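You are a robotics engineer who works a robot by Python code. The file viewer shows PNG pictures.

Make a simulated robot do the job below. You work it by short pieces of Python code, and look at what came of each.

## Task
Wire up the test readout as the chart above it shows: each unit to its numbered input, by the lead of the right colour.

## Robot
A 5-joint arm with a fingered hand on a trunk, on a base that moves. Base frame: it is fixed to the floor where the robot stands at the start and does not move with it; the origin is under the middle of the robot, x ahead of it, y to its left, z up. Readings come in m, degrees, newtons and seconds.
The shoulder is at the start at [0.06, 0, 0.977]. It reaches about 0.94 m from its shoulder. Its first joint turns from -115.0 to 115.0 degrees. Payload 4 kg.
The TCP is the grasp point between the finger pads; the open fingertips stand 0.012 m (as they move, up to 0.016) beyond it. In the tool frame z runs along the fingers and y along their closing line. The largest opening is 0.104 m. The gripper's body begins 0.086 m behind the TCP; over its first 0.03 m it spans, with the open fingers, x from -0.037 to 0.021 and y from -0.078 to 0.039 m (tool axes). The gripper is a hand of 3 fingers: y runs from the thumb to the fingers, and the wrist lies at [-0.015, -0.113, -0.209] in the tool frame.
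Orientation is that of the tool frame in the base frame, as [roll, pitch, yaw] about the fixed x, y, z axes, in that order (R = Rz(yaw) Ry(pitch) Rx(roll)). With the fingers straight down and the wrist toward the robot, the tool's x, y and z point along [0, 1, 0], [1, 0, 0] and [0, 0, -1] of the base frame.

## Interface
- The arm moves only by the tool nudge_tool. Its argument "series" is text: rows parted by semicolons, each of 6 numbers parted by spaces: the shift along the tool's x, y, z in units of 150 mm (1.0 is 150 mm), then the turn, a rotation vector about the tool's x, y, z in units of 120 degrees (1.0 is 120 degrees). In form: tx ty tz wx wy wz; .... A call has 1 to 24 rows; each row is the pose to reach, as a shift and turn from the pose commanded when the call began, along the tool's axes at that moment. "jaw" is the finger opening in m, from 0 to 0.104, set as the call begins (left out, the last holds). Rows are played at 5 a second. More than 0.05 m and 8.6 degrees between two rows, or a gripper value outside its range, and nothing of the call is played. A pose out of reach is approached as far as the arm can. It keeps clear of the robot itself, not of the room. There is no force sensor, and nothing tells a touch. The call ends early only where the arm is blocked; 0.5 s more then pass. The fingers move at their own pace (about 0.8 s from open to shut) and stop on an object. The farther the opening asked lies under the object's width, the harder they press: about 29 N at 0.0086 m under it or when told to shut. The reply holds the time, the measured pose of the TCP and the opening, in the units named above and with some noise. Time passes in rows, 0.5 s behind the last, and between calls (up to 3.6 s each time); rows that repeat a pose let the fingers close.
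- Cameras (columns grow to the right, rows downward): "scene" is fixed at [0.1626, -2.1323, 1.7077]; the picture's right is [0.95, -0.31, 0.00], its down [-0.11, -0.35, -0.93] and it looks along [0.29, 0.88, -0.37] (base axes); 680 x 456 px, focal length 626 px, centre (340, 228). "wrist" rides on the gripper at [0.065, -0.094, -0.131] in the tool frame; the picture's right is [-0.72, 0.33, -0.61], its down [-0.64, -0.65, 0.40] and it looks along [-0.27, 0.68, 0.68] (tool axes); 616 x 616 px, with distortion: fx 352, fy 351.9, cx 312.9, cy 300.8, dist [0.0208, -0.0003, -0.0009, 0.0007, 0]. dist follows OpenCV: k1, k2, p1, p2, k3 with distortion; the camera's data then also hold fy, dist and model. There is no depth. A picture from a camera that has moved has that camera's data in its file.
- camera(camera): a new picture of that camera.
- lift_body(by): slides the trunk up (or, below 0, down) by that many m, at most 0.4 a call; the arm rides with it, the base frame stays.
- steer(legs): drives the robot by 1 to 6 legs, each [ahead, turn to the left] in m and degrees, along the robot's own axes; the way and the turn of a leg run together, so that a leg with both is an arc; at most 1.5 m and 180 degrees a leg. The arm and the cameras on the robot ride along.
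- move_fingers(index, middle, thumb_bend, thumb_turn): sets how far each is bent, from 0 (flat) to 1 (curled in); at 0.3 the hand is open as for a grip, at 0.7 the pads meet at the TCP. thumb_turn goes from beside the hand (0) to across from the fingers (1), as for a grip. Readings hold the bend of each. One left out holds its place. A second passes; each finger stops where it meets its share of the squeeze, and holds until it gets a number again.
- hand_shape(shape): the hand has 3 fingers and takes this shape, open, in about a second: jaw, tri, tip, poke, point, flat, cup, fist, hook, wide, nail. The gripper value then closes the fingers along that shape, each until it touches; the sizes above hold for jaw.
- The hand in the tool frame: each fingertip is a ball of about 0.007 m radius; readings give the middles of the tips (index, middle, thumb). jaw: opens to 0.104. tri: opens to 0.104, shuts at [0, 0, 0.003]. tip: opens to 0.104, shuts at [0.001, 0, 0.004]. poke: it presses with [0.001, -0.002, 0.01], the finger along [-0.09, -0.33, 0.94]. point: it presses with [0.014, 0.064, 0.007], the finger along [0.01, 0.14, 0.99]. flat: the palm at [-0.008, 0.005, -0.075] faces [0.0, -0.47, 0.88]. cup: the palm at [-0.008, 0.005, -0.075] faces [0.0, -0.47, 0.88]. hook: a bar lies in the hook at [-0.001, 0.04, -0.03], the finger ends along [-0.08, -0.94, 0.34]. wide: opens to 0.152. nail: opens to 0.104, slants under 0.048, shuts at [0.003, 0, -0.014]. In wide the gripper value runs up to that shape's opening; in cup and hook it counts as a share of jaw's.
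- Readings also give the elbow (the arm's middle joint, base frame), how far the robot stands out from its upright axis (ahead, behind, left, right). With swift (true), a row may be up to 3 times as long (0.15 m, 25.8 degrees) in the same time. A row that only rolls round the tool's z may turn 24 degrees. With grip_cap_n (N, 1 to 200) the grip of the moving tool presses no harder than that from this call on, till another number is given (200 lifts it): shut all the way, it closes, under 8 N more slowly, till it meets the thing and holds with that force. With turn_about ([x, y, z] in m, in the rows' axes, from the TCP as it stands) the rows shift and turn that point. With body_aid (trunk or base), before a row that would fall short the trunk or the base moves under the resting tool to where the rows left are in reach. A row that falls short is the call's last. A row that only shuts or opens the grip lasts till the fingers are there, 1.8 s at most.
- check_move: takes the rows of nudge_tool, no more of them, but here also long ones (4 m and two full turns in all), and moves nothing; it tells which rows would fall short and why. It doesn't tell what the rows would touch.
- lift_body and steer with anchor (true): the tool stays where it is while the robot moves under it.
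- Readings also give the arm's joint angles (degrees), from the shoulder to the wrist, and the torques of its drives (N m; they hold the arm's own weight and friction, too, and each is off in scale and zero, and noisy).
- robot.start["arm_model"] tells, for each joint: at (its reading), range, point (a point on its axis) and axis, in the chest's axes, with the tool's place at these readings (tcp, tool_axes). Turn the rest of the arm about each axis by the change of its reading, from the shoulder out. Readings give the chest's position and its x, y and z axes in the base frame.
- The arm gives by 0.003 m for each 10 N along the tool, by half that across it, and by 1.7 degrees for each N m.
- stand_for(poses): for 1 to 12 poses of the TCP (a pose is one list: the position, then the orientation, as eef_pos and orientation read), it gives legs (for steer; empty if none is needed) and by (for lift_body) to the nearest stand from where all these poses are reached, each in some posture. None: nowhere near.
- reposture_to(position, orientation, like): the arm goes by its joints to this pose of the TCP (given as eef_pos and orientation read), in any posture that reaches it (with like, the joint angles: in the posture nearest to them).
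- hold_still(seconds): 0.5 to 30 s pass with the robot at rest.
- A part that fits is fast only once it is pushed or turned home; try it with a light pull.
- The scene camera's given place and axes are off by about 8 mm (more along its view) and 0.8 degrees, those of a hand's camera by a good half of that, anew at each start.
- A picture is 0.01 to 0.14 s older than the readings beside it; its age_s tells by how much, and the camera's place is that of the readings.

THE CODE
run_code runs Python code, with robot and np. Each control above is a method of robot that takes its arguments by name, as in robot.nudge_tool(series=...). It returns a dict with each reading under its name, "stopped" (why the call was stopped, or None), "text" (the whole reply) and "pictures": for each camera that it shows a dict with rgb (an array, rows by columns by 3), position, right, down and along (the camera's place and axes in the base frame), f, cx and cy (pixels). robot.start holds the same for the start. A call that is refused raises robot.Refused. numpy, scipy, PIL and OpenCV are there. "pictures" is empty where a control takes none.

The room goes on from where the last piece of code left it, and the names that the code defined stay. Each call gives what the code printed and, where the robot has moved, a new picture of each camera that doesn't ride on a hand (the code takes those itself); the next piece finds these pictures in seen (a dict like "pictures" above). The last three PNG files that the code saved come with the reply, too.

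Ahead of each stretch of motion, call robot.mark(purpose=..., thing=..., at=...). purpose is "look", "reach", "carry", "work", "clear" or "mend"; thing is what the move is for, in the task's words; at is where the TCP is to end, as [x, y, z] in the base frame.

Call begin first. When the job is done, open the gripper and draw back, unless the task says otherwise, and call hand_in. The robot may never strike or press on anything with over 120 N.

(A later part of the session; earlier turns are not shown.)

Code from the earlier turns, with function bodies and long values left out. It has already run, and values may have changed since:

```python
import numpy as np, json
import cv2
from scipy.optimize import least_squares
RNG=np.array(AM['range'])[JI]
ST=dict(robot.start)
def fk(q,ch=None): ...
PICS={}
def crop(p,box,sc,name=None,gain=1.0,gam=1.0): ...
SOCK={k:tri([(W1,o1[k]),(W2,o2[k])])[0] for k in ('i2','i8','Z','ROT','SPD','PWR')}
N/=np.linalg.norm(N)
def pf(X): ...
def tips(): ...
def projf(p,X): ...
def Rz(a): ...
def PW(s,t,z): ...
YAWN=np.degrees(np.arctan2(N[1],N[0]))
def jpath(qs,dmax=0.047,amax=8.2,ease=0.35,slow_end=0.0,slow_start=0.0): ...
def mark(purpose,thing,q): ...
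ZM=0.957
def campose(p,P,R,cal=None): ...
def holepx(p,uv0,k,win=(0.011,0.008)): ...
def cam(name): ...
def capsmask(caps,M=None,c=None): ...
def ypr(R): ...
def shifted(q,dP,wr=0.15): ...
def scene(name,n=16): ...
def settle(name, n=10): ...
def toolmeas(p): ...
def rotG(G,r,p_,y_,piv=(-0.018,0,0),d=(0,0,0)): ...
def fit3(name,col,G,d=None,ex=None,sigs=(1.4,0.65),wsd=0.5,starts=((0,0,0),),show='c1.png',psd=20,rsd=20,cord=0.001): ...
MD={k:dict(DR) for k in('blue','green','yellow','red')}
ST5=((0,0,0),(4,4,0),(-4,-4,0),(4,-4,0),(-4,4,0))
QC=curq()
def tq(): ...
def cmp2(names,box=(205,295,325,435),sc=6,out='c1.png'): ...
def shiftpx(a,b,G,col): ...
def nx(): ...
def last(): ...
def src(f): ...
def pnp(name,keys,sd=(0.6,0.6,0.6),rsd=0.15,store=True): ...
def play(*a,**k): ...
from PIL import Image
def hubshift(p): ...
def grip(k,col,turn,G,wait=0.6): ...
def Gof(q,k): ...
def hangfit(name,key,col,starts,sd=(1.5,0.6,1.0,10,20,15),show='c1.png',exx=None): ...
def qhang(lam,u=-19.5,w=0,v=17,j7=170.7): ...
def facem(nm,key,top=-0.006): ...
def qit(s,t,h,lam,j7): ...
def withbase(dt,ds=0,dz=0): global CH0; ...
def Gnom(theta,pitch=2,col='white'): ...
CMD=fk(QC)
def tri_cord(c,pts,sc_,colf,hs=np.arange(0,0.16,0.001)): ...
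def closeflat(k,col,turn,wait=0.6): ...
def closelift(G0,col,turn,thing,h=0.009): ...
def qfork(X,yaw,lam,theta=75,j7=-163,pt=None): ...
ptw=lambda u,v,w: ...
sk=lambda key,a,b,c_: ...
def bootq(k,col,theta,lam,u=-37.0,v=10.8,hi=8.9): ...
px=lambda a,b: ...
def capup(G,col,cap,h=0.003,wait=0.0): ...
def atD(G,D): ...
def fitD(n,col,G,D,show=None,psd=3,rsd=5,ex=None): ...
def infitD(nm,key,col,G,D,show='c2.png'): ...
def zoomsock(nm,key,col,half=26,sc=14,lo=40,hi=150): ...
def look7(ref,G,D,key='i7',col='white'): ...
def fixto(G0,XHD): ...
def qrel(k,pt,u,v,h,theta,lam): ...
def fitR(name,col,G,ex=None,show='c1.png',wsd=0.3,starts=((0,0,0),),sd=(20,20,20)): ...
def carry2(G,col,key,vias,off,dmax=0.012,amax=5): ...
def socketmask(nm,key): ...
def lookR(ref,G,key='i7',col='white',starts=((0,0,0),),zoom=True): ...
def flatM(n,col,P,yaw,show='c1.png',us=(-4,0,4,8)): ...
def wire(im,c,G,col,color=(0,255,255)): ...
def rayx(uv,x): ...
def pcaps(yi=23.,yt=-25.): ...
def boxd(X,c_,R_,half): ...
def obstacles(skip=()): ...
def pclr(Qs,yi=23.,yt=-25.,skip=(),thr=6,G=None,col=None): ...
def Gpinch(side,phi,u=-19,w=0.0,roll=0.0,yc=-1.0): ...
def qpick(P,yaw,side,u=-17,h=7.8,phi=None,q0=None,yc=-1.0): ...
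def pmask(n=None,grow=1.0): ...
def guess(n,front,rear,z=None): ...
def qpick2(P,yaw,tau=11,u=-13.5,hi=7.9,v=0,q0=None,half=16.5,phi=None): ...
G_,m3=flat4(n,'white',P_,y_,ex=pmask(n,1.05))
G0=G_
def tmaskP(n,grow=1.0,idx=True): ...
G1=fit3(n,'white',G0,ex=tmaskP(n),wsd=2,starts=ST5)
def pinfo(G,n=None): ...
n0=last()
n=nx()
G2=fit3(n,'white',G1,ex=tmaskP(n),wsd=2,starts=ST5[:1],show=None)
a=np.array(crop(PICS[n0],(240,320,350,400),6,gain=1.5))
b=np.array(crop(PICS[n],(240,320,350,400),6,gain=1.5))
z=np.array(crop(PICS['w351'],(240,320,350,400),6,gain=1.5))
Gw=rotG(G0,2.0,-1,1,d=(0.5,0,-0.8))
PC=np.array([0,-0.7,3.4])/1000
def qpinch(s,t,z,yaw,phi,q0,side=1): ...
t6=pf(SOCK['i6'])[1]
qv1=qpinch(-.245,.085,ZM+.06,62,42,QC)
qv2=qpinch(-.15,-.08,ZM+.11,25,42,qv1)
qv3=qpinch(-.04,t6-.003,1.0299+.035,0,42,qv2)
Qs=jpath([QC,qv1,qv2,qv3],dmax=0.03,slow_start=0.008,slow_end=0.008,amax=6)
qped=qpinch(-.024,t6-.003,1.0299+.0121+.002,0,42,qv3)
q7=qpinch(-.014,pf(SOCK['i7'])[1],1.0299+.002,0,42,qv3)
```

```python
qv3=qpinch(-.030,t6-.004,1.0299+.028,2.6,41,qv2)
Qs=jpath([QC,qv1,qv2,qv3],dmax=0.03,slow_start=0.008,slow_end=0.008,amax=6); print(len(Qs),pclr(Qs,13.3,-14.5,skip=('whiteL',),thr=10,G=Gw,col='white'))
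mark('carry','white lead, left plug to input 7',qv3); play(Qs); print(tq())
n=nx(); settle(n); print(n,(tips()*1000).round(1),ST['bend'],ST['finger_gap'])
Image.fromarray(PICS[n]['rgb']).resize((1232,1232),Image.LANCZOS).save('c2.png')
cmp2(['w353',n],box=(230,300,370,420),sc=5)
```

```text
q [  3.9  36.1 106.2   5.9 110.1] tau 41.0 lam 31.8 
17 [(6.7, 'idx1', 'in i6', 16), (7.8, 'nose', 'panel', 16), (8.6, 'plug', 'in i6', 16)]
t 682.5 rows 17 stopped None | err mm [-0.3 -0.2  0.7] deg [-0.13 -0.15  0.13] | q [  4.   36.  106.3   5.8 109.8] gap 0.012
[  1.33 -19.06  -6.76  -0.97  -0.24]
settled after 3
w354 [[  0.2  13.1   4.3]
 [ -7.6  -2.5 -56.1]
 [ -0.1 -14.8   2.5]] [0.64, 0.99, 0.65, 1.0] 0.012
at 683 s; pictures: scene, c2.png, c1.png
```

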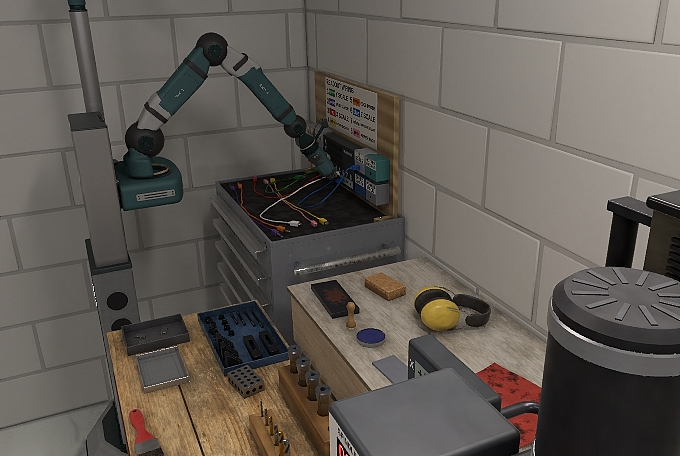

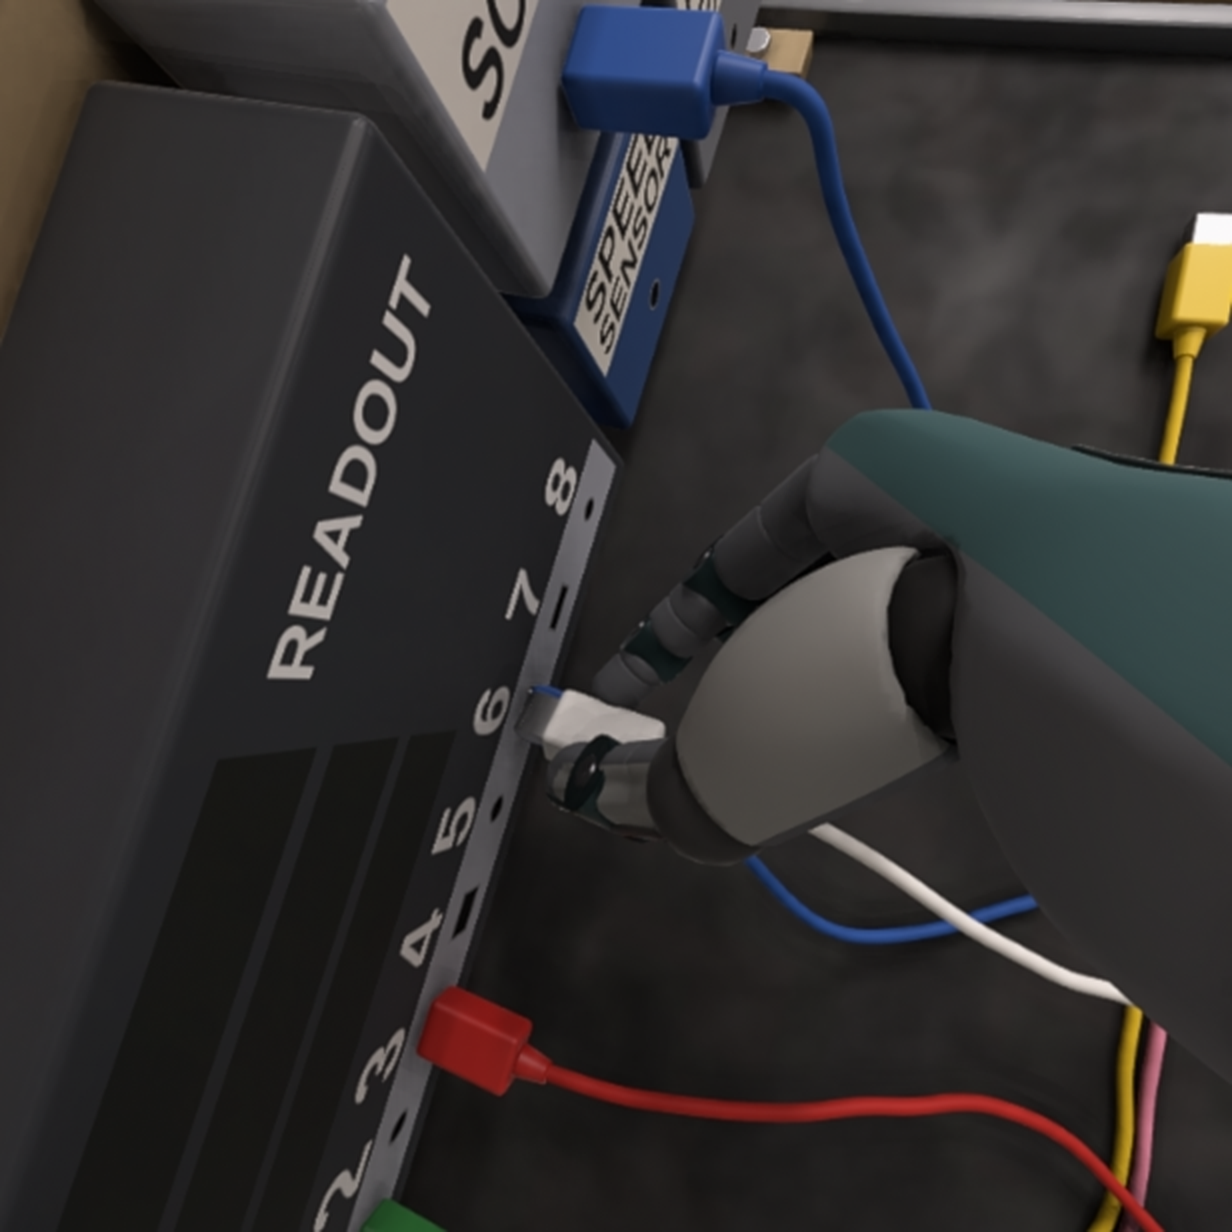

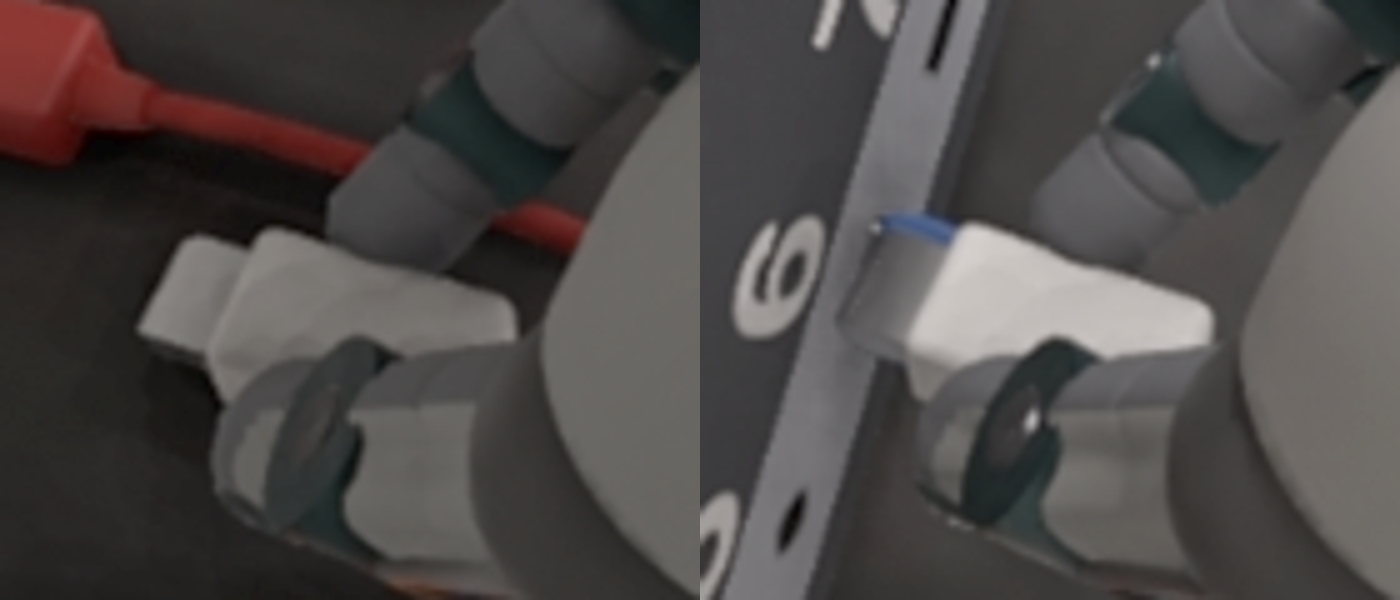

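```python
n=last(); tm0=toolmeas(PICS[n]); print('before',pf(tm0[0]+tm0[1]@PC)-pf(SOCK['i6']))
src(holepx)
Pt,Rt=pnp(n,['i4','i5','i7','i8'],store=False); print('pinch rel i6',(pf(Pt+Rt@PC)-pf(SOCK['i6']))*1000, 'cmd',(pf(CMD[0]+CMD[1]@PC)-pf(SOCK['i6']))*1000)
G2=fit3(n,'white',Gw,ex=tmaskP(n),wsd=0.5,starts=ST5[:3]); pinfo(G2)
print('ypr',ypr(Rz(YAWN).T@Rt@G2[1]),'tip',(pf(Pt+Rt@(G2[0]+G2[1]@[.0086,0,0]))-pf(SOCK['i6']))*1000)
im=np.array(Image.fromarray(PICS[n]['rgb']).resize((1232,1232),Image.LANCZOS)); c=campose(PICS[n],Pt,Rt)
wire(im,c,(SOCK['i6']-N*.0009,Rz(YAWN)),'blue',(0,255,255)); wire(im,c,(SOCK['i3'],Rz(YAWN)),'red',(0,255,255))
Image.fromarray(im[560:1130,380:800]).resize((840,1140),Image.BICUBIC).save('c2.png')
```

```text
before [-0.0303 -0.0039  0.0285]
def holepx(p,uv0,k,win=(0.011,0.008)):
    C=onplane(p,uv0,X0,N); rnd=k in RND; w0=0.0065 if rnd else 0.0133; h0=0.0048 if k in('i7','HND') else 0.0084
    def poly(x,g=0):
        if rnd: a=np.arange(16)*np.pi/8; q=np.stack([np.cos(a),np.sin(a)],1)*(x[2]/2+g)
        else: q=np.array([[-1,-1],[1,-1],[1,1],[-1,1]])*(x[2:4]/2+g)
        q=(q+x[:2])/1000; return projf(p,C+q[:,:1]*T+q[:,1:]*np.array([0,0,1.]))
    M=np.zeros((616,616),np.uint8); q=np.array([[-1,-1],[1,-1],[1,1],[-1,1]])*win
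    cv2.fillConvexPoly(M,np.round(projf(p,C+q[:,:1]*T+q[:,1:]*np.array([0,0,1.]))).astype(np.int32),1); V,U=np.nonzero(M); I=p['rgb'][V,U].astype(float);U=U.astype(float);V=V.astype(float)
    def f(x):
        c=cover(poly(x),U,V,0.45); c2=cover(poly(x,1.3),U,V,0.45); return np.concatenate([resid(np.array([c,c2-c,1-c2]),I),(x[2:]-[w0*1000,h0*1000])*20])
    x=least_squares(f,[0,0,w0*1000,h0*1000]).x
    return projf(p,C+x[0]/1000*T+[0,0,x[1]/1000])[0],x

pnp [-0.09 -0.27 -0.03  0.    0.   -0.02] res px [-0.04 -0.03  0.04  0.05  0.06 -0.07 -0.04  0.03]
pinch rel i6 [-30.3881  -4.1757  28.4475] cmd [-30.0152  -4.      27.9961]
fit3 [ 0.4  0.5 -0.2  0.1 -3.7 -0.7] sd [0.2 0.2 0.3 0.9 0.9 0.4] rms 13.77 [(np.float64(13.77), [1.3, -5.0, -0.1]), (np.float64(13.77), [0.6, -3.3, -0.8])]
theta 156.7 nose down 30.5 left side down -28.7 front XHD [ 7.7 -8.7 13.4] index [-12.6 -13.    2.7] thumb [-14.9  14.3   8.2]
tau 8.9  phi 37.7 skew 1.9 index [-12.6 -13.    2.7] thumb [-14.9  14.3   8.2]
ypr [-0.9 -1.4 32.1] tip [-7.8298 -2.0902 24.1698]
at 683 s; pictures: c1.png, c2.png
```

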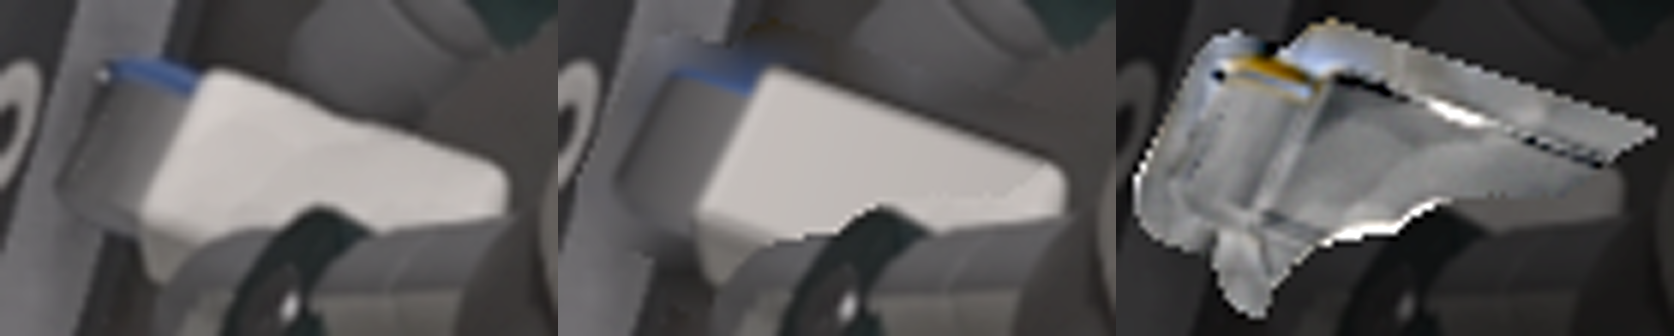

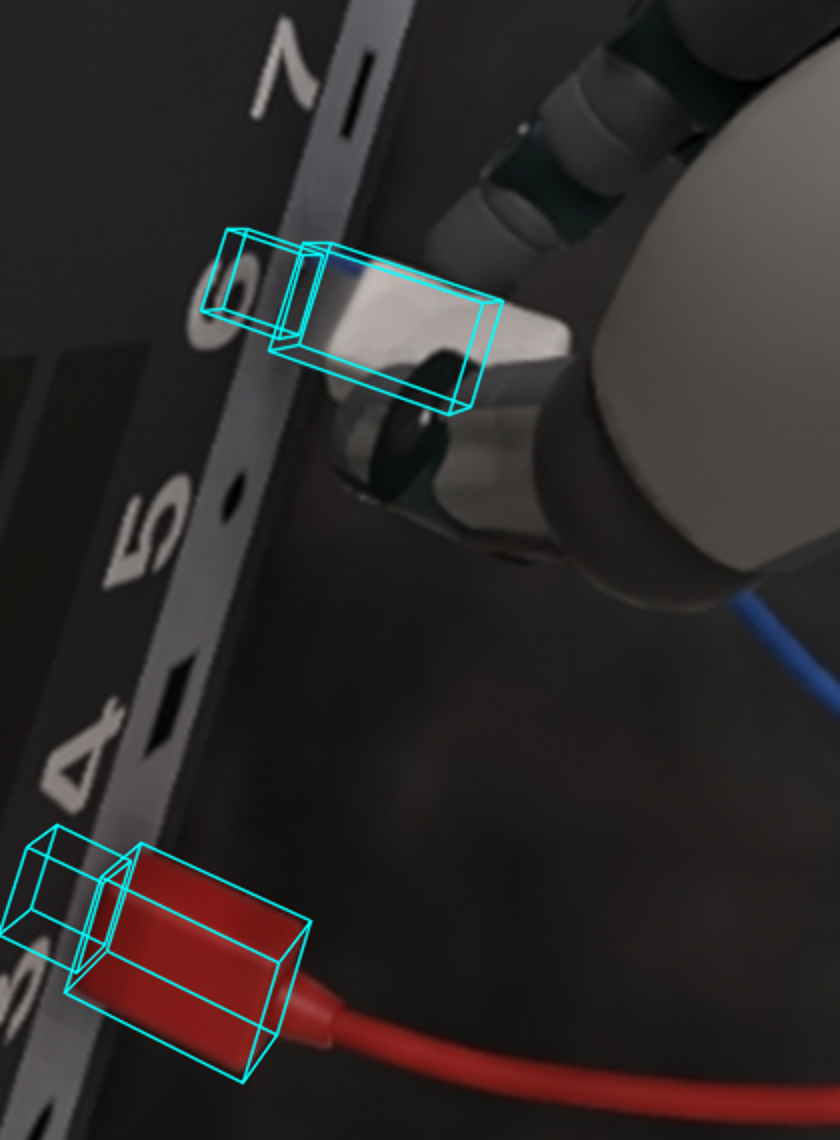

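```python
import io,contextlib
def quiet(f,*a,**k):
    with contextlib.redirect_stdout(io.StringIO()): return f(*a,**k)
def qat(key,s,x,z,yaw=2.6,phi=41,q0=None): 
    a=pf(SOCK[key]); return quiet(qpinch,s/1000,a[1]-x/1000,a[2]+z/1000,yaw,phi,QC if q0 is None else q0)
def look(G,col,keys=None,ref='i6',wsd=0.5,psd=20,rsd=20,show='c1.png',starts=None):
    n=nx(); settle(n); Pt,Rt=pnp(n,keys) if keys else toolmeas(PICS[n])
    print(n,'pinch',((pf(Pt+Rt@PC)-pf(SOCK[ref]))*1000).round(1),'tips',(tips()[[0,2]]*1000).round(1).tolist(),ST['bend'],'tq',tq())
    Gn=quiet(fit3,n,col,G,ex=tmaskP(n),wsd=wsd,psd=psd,rsd=rsd,starts=starts or ST5[:3],show=show); pinfo(Gn,n)
    print('ypr',ypr(Rz(YAWN).T@Rt@Gn[1]),'tip',((pf(Pt+Rt@(Gn[0]+Gn[1]@[MD[col]['Ln'],0,0]))-pf(SOCK[ref]))*1000).round(1)); return Gn
mark('work','white lead: level the plug in the fingers on the blue plug',qat('i6',-24.3,5,12.8))
Qs=[qat('i6',-26,8,23),qat('i6',-24.3,10,19.2),qat('i6',-24.3,9.6,17.2),qat('i6',-24.3,8.6,15.9),qat('i6',-24.3,7.5,14.8)]
print(tq()); play(Qs)
G3=look(rotG(G2,-12,0,0,piv=(-.014,.008,.0054)),'white',['i4','i5','i7','i8'])
cmp2(['w354',last()],box=(230,300,370,420),sc=5,out='c2.png')
```

```text
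[  1.33 -19.06  -6.76  -0.97  -0.24]
t 684.4 rows 5 stopped None | err mm [-0.  -0.7  2.2] deg [-0.12 -0.23  0.07] | q [  4.3  38.1 105.    4.9 109.6] gap 0.0128
pnp [-0.33  0.01 -0.04 -0.    0.01 -0.04] res px [-0.03 -0.08  0.01  0.12  0.06 -0.03 -0.02 -0.01]
w355 pinch [-24.7  -8.4  17.1] tips [[0.2, 13.1, 4.3], [0.2, -14.4, 3.2]] [0.65, 0.98, 0.65, 1.0] tq [ -0.49 -17.79  -5.8   -0.5   -0.25]
tau 8.7  phi 36.7 skew 3.8 index [-12.3 -13.4   1.5] thumb [-14.8  13.5   6.5]
ypr [-3.  -0.9 32.2] tip [-2.  -7.5 13.9]
at 684 s; pictures: scene, c1.png, c2.png
```

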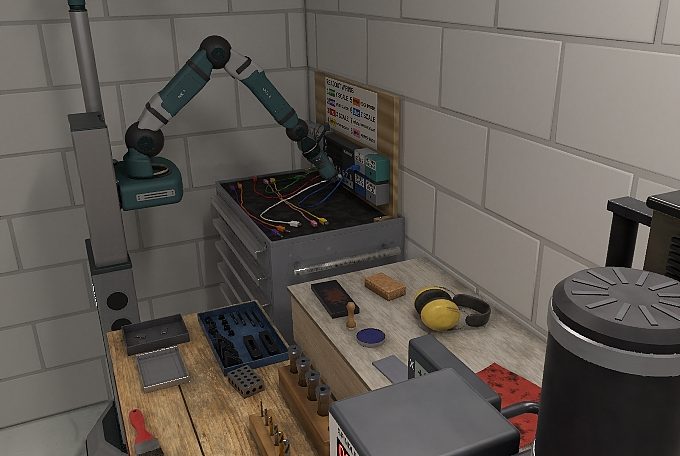

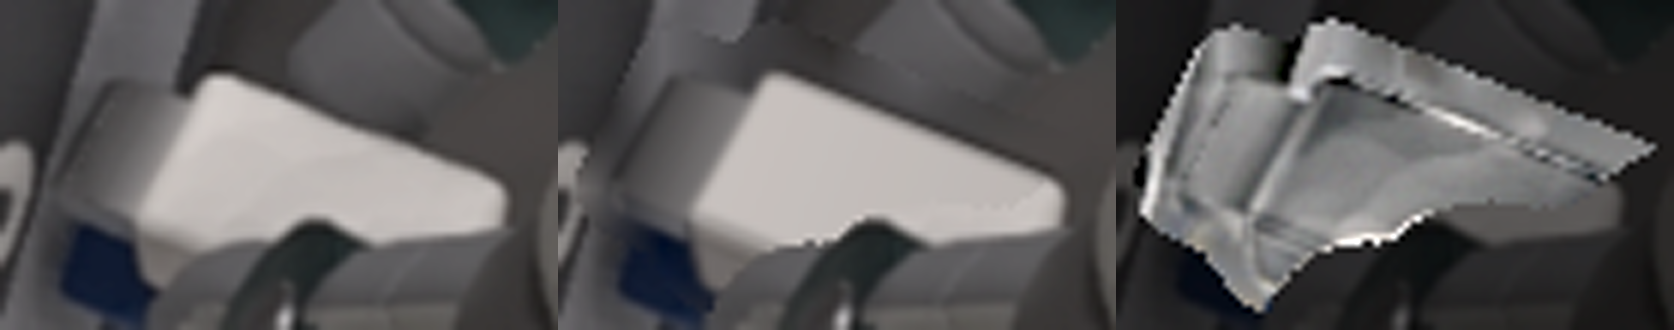

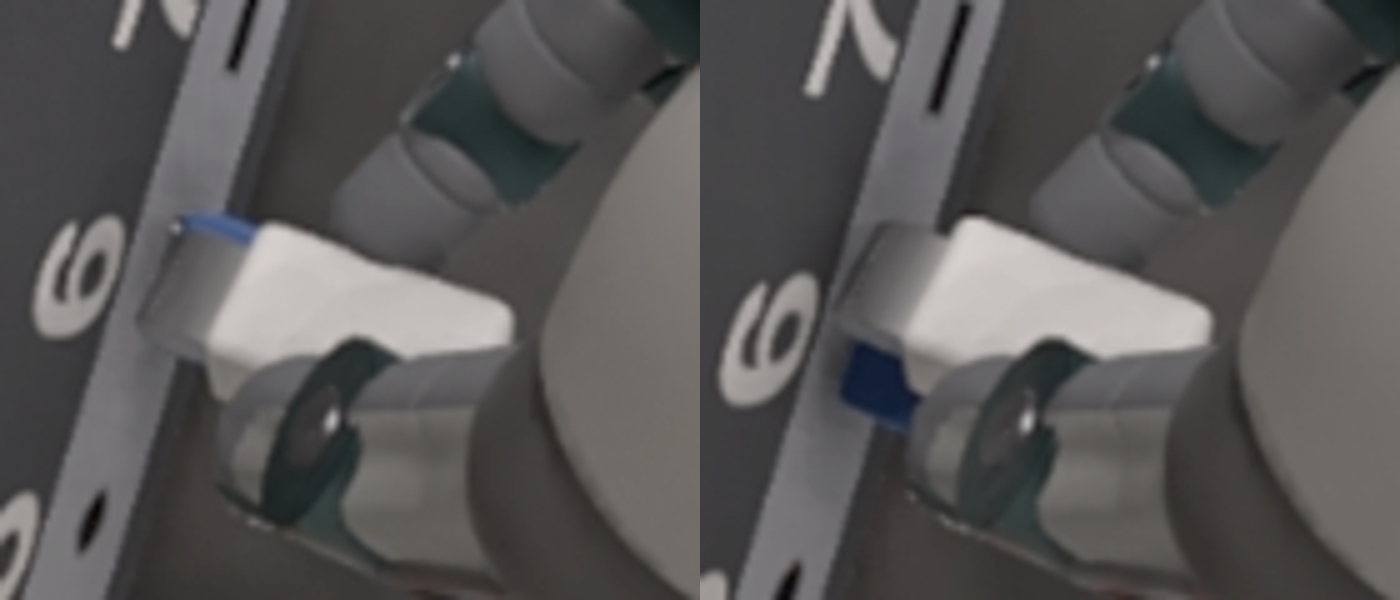

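```python
play([qat('i6',-24.3,6.5,13.2),qat('i6',-24.3,5.5,11.8),qat('i6',-24.3,4.5,10.5)])
G4=look(rotG(G3,-8,0,0,piv=(-.014,.008,.0054)),'white',['i4','i5','i7','i8'])
cmp2(['w355',last()],box=(230,300,370,420),sc=5,out='c2.png')
```

```text
t 685.2 rows 3 stopped None | err mm [-0.1 -2.   4.7] deg [-0.13 -0.31  0.15] | q [  4.2  38.3 105.1   4.5 109.7] gap 0.011
settled after 2
pnp [-0.66 -1.2   0.05  0.03  0.01 -0.09] res px [-0.09  0.    0.07  0.05  0.08 -0.15 -0.01  0.04]
w356 pinch [-25.1  -7.1  14.9] tips [[1.1, 11.3, 4.1], [-0.1, -14.6, 2.4]] [0.66, 1.0, 0.66, 1.0] tq [ -2.46 -15.66  -3.71  -0.15  -0.37]
tau 16.5  phi 34.5 skew 3.1 index [-11.6 -12.2  -0.1] thumb [-14.9  12.2   8. ]
ypr [-3.9 -3.1 24.7] tip [-2.8 -6.5 13.5]
at 685 s; pictures: scene, c1.png, c2.png
```

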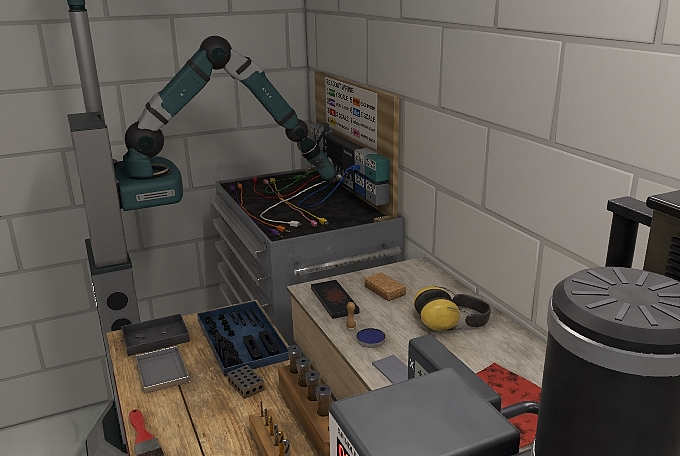

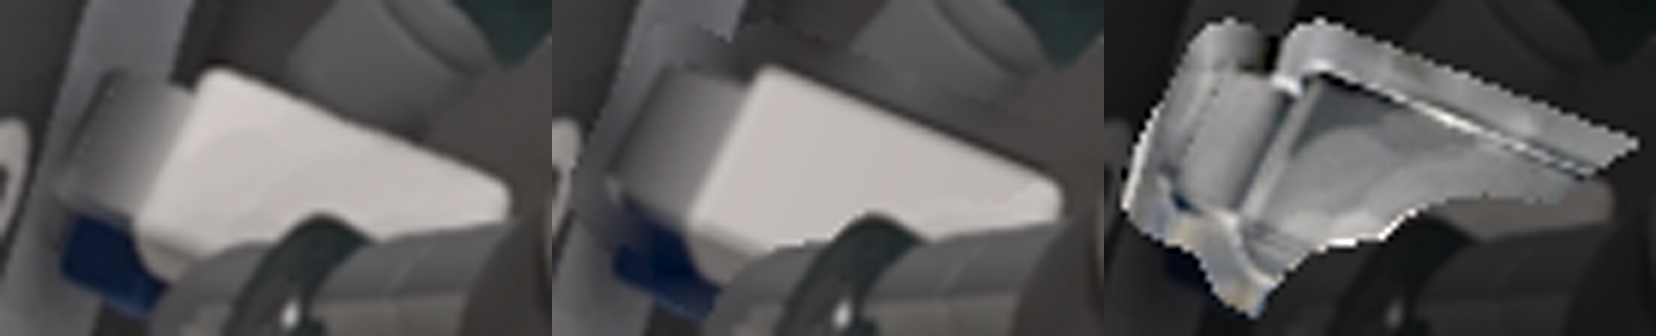

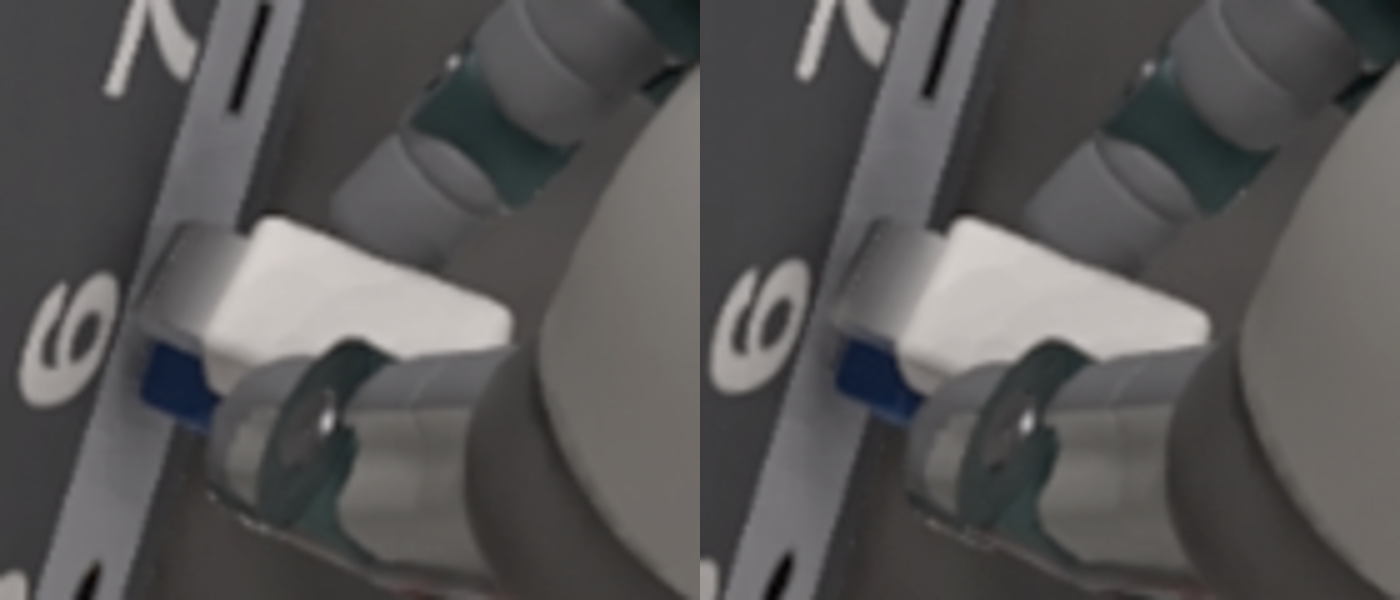

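```python
play([qat('i6',-24.0,3.2,9.7),qat('i6',-23.8,1.8,8.9),qat('i6',-23.8,0.5,8.0)])
G5=look(rotG(G4,-12,0,0,piv=(-.014,.008,.0054)),'white',['i4','i5','i7','i8'])
cmp2(['w356',last()],box=(230,300,370,420),sc=5,out='c2.png')
```

```text
t 686.2 rows 3 stopped None | err mm [-1.  -4.5  5. ] deg [-0.06 -0.55 -0.16] | q [  3.9  38.6 105.1   4.  110.3] gap 0.0128
pnp [-0.06 -0.13 -0.19  0.02  0.01 -0.07] res px [-0.07 -0.07  0.05  0.09  0.06 -0.09 -0.02  0.06]
w357 pinch [-25.2  -5.   13. ] tips [[0.6, 9.9, 2.2], [-0.2, -16.2, 3.7]] [0.69, 1.0, 0.66, 1.0] tq [ -3.25 -14.69  -3.57  -0.01  -0.41]
tau 26.6  phi 35.0 skew 3.7 index [-12.7 -11.9  -1.6] thumb [-14.2  12.2   8.6]
ypr [-4.4 -2.5 14.9] tip [-3.3 -4.4 12.5]
at 686 s; pictures: scene, c1.png, c2.png
```

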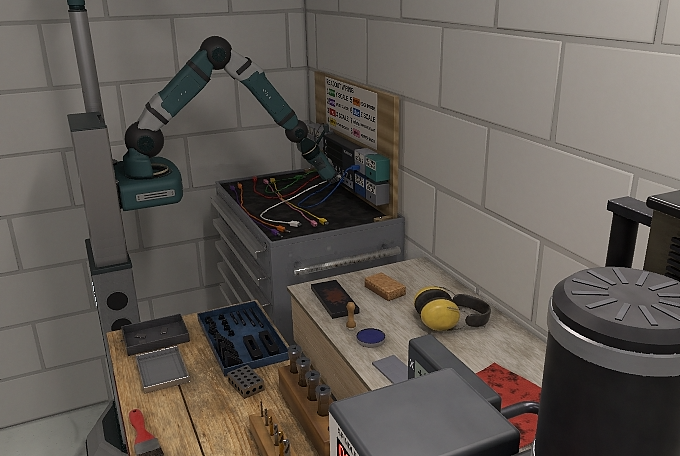

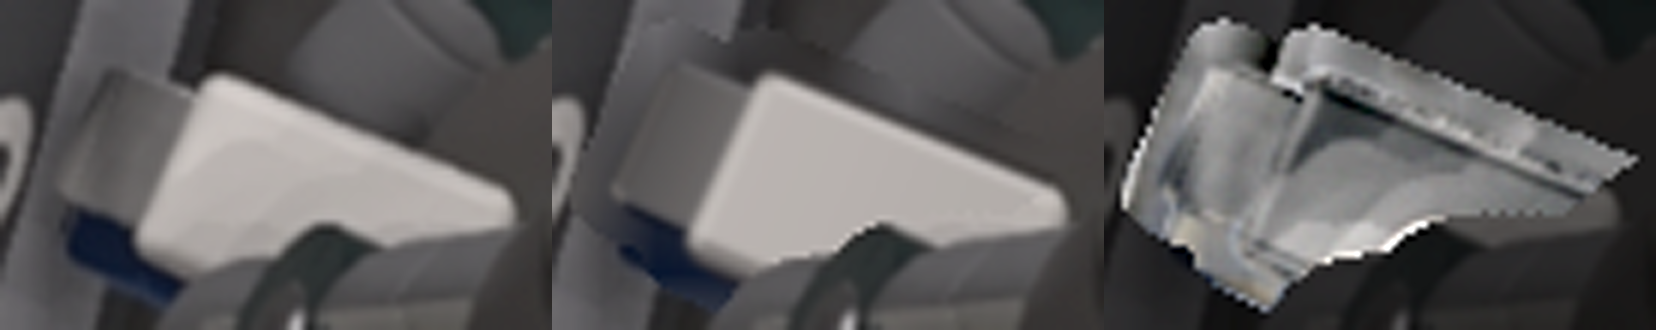

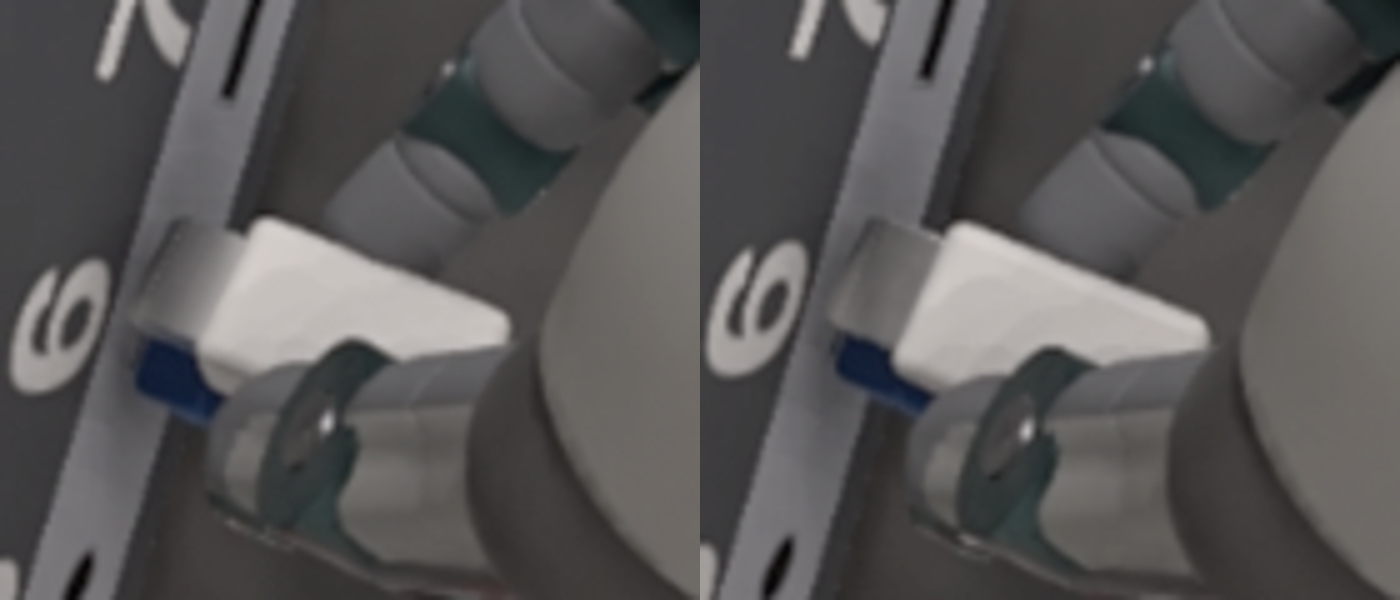

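```python
play([qat('i6',-23.8,0.0,6.8),qat('i6',-23.8,-0.5,5.5)])
G6=look(rotG(G5,-8,0,0,piv=(-.014,.008,.0054)),'white',['i4','i5','i7','i8'])
cmp2(['w357',last()],box=(230,300,370,420),sc=5,out='c2.png')
```

```text
t 687.1 rows 2 stopped None | err mm [ 0.  -2.7  4.8] deg [-0.06 -0.55 -0.09] | q [  3.7  39.  105.    3.7 110.5] gap 0.0111
pnp [-0.19  0.25  0.59  0.01 -0.01 -0.07] res px [-0.02 -0.1  -0.04  0.21  0.02 -0.03  0.04 -0.06]
w358 pinch [-24.2  -1.6  10.4] tips [[1.6, 11.1, 4.1], [-0.3, -17.1, 4.6]] [0.67, 1.0, 0.67, 1.0] tq [ -0.91 -14.65  -3.48   0.03  -0.37]
tau 37.4  phi 43.7 skew 8.7 index [-11.3 -12.7  -5.1] thumb [-16.6  10.3  10.4]
ypr [-2.   7.7  3.2] tip [-1.1  0.9  6.2]
at 687 s; pictures: scene, c1.png, c2.png
```

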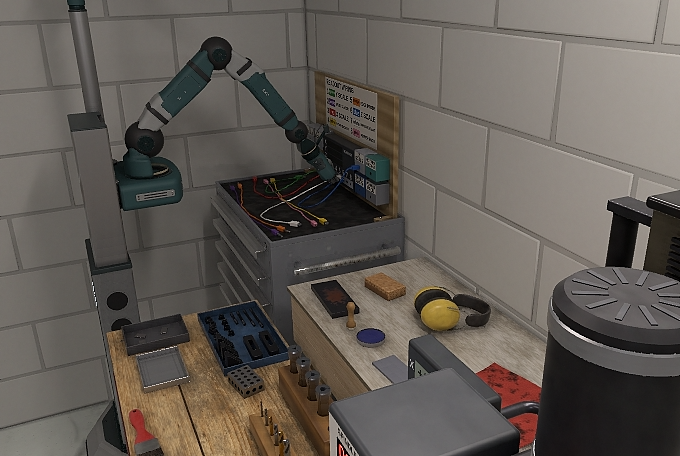

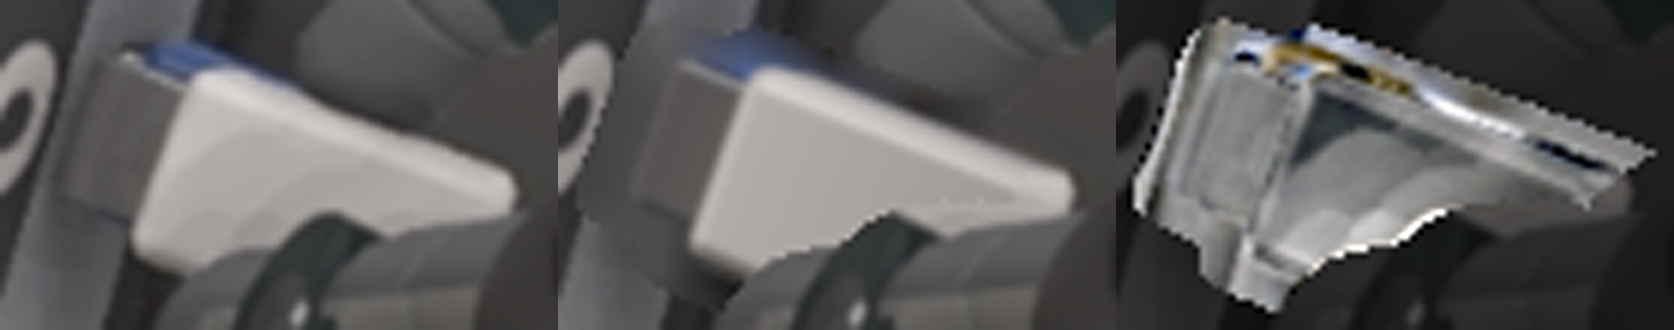

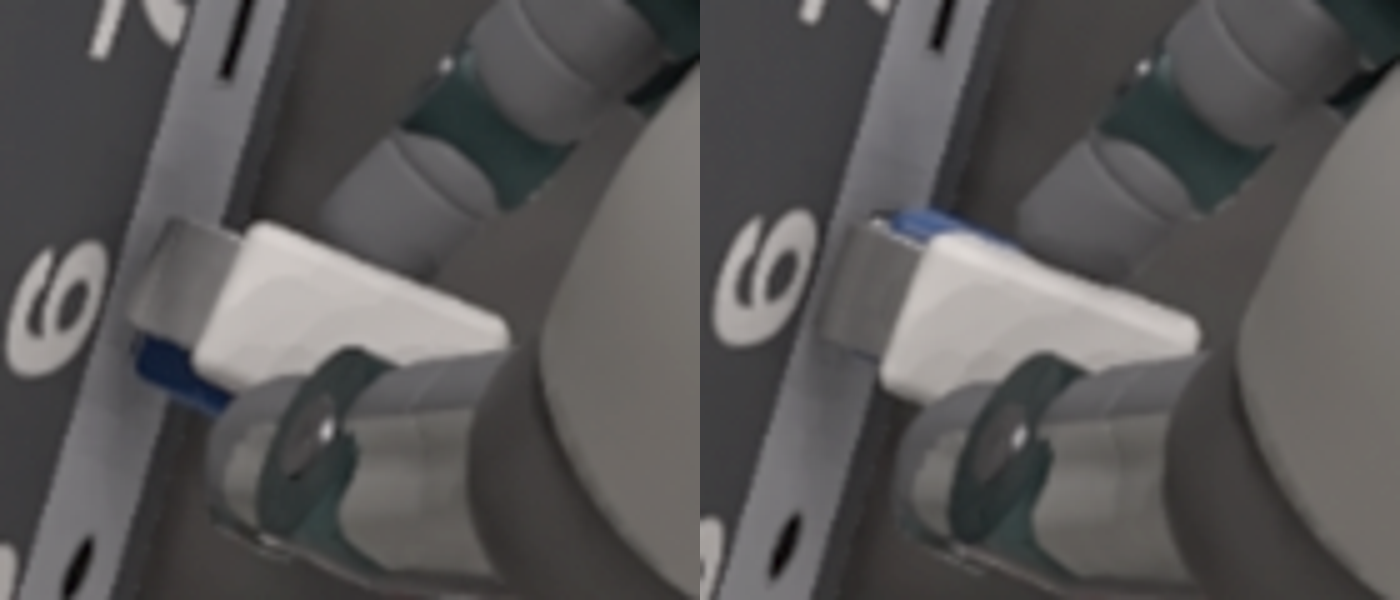

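```python
n=last(); c=cam(n); Pt,Rt=toolmeas(PICS[n])
def over(n,items,box=(240,315,350,405),sc=10,balls=True,gam_=0.65,r=0.007):
    c=cam(n); Pt,Rt=toolmeas(PICS[n]); im=np.array(crop(PICS[n],box,sc,gam=gam_)); px=lambda X:((projf(c,X)-box[:2]+.5)*sc)
    for (P,R),col,color in items:
        d=MD[col]
        for (a,b,W,H) in ((-d['L'],0,d['W'],d['H']),(0,d['Ln'],d['Wn'],d['Hn'])):
            V=np.array([[u,v*W/2,w*H/2] for u in (a,b) for v,w in ((-1,-1),(1,-1),(1,1),(-1,1))]); uv=px(P+V@R.T)
            for i,j in ((0,1),(1,2),(2,3),(3,0),(4,5),(5,6),(6,7),(7,4),(0,4),(1,5),(2,6),(3,7)): cv2.line(im,tuple(np.round(uv[i]).astype(int)),tuple(np.round(uv[j]).astype(int)),color,1,cv2.LINE_AA)
    if balls:
        for X in np.array(PICS[n]['st']['fingertips'])[[0,2]]:
            Xw=Pt+Rt@X; u=px(Xw)[0]; cv2.circle(im,tuple(np.round(u).astype(int)),int(r*352/((Xw-c['position'])@c['along'])*sc),(255,255,0),1,cv2.LINE_AA)
    return im
Image.fromarray(over(n,[((SOCK['i6']-N*.0009,Rz(YAWN)),'blue',(0,255,255))])).save('c1.png')
for X in tips()[[0,2]]: print((pf(Pt+Rt@X)-pf(SOCK['i6']))*1000)
cs=scene('s91',n=24); u=projf(cs,SOCK['i6'])[0]; print(u)
b=(int(u[0])-30,int(u[1])-20,int(u[0])+18,int(u[1])+14)
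Image.fromarray(np.hstack([np.array(crop(PICS[k],b,14,gam=0.6)) for k in ('s90','s91')])).save('c2.png')
```

```text
[-22.0675 -10.7869   3.0765]
[-24.2866  11.4284  20.416 ]
[342.649  178.7216]
at 687 s; pictures: c1.png, c2.png
```

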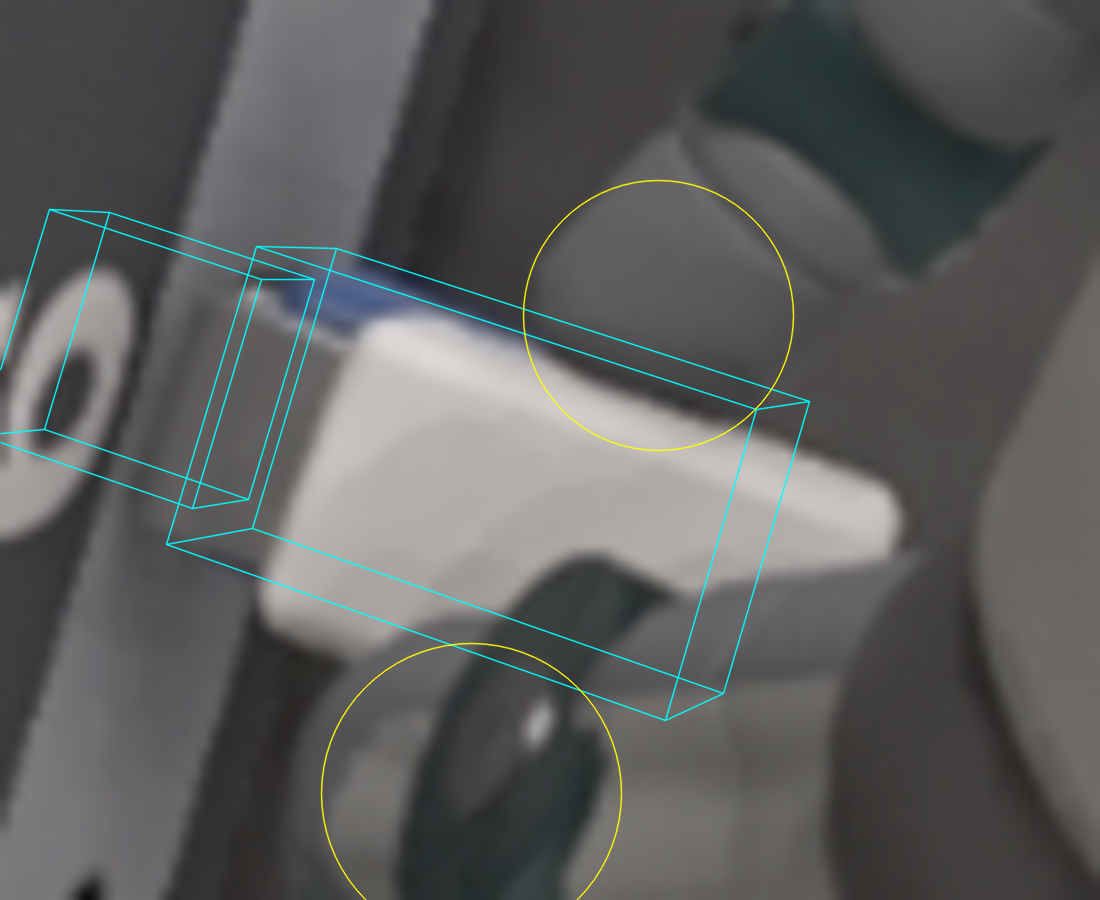

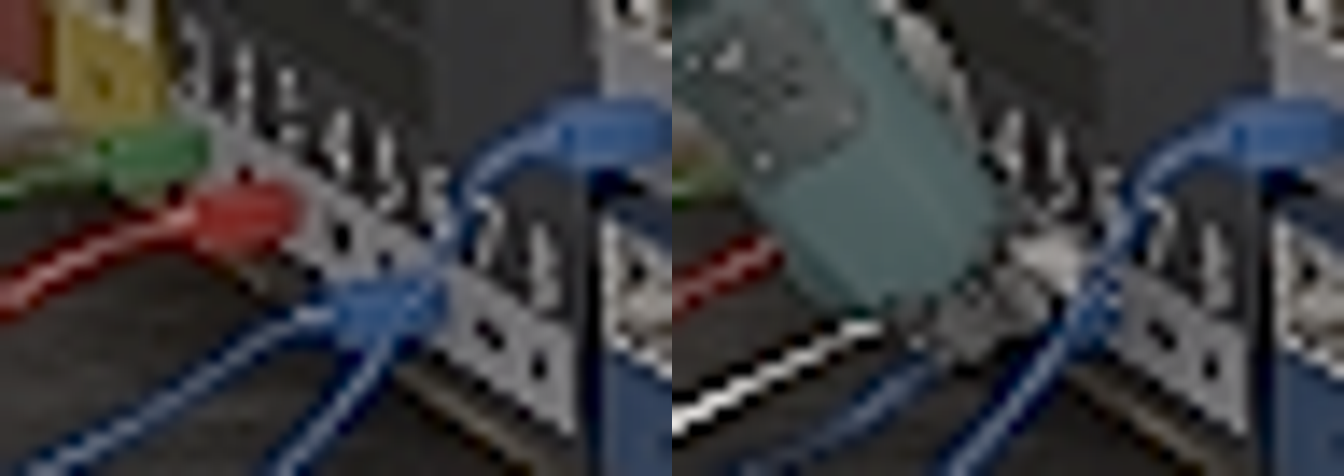

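```python
mark('carry','white lead, left plug to input 7',qat('i6',-25,6,19))
play([qat('i6',-23.8,1.5,9),qat('i6',-24,3,13),qat('i6',-25,6,19)])
G7=look(rotG(G6,0,-8,0,piv=(-.014,0,0)),'white',['i4','i5','i7','i8'])
cmp2(['w358',last()],box=(230,300,370,420),sc=5,out='c2.png')
```

```text
t 688.1 rows 3 stopped None | err mm [ 0.2 -0.2  0.5] deg [ 0.14 -0.16 -0.14] | q [  4.1  37.7 105.2   5.1 110.1] gap 0.0125
settled after 6
pnp [-0.18 -0.39  0.08  0.01  0.   -0.09] res px [-0.06 -0.08  0.02  0.12  0.06 -0.06 -0.   -0.01]
w359 pinch [-25.1  -6.3  19.5] tips [[-0.8, 14.7, 4.1], [1.4, -13.4, 3.1]] [0.63, 0.99, 0.65, 1.0] tq [  0.93 -19.86  -6.7   -0.86  -0.22]
tau 87.0  phi 47.1 skew -5.0 index [-13.9   0.5 -12.8] thumb [-10.7  -0.3  15.2]
ypr [ 10.3   1.3 -45.6] tip [-3.9 -4.5 17.5]
at 688 s; pictures: scene, c1.png, c2.png
```

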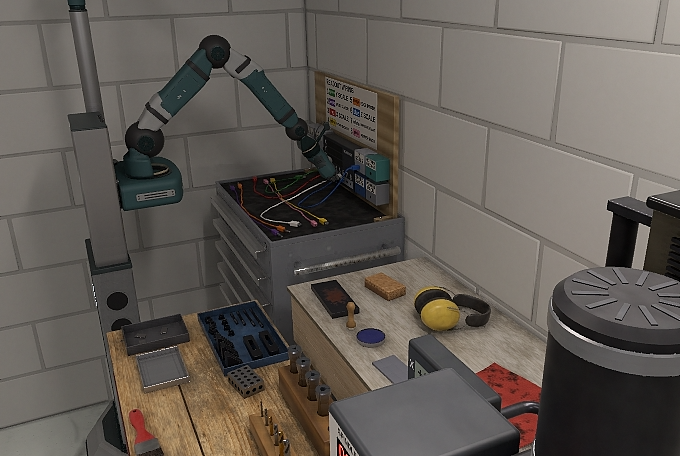

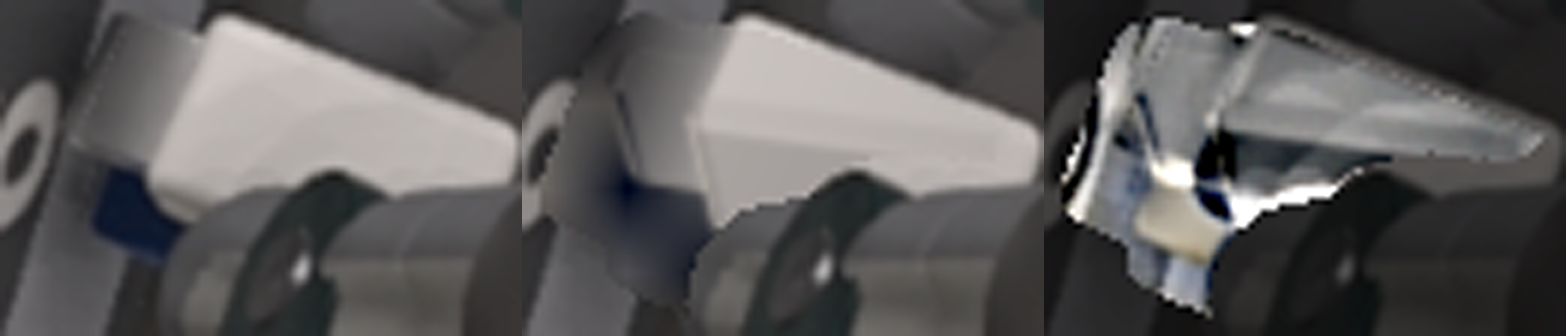

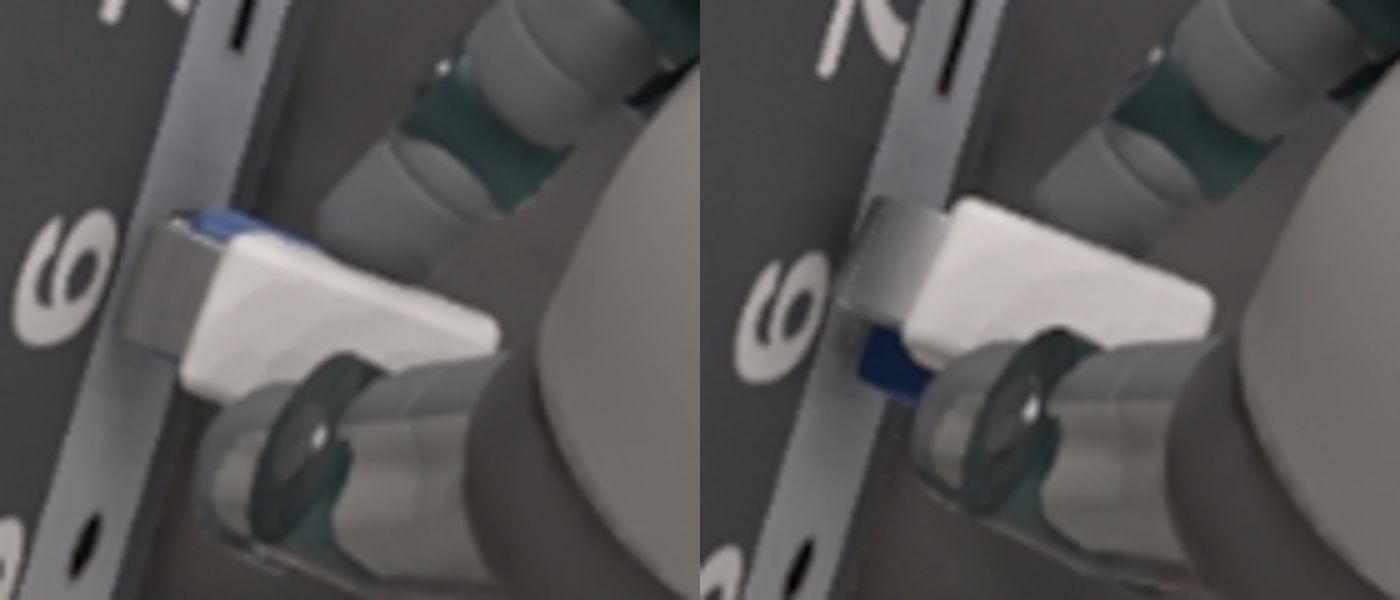

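```python
n=last(); Pt,Rt=toolmeas(PICS[n])
for Gs in (G3,G4,G5):
    Gn=quiet(fit3,n,'white',rotG(Gs,0,0,0,d=(0,-1.2,0)),ex=tmaskP(n),wsd=0.5,starts=ST5[:3],show='c1.png'); pinfo(Gn,n); print('ypr',ypr(Rz(YAWN).T@Rt@Gn[1]))
    if Gs is G4: G7=Gn; keep=Image.open('c1.png').copy()
keep.save('c1.png')
Image.fromarray(np.hstack([over(k,[((SOCK['i6']-N*.0009,Rz(YAWN)),'blue',(0,255,255))],box=(245,320,345,400),sc=8) for k in ('w355',n)])).save('c2.png')
cs=scene('s92',n=24)
Image.fromarray(np.hstack([np.array(crop(PICS[k],b,11,gam=0.6)) for k in ('s90','s91','s92')])).save('c3.png')
```

```text
tau 24.7  phi 32.5 skew 1.3 index [-13.8 -12.2  -3. ] thumb [-13.1  12.5  10.6]
ypr [-4.3 -5.7 16.7]
tau 25.4  phi 34.1 skew 2.5 index [-13.4 -12.2  -3.7] thumb [-13.4  12.3  10.2]
ypr [-4.  -3.7 15.9]
tau 27.5  phi 35.9 skew 3.9 index [-12.7 -12.2  -5.7] thumb [-13.4  11.8   9.2]
ypr [-3.9 -1.4 13.8]
at 688 s; pictures: c1.png, c2.png, c3.png
```

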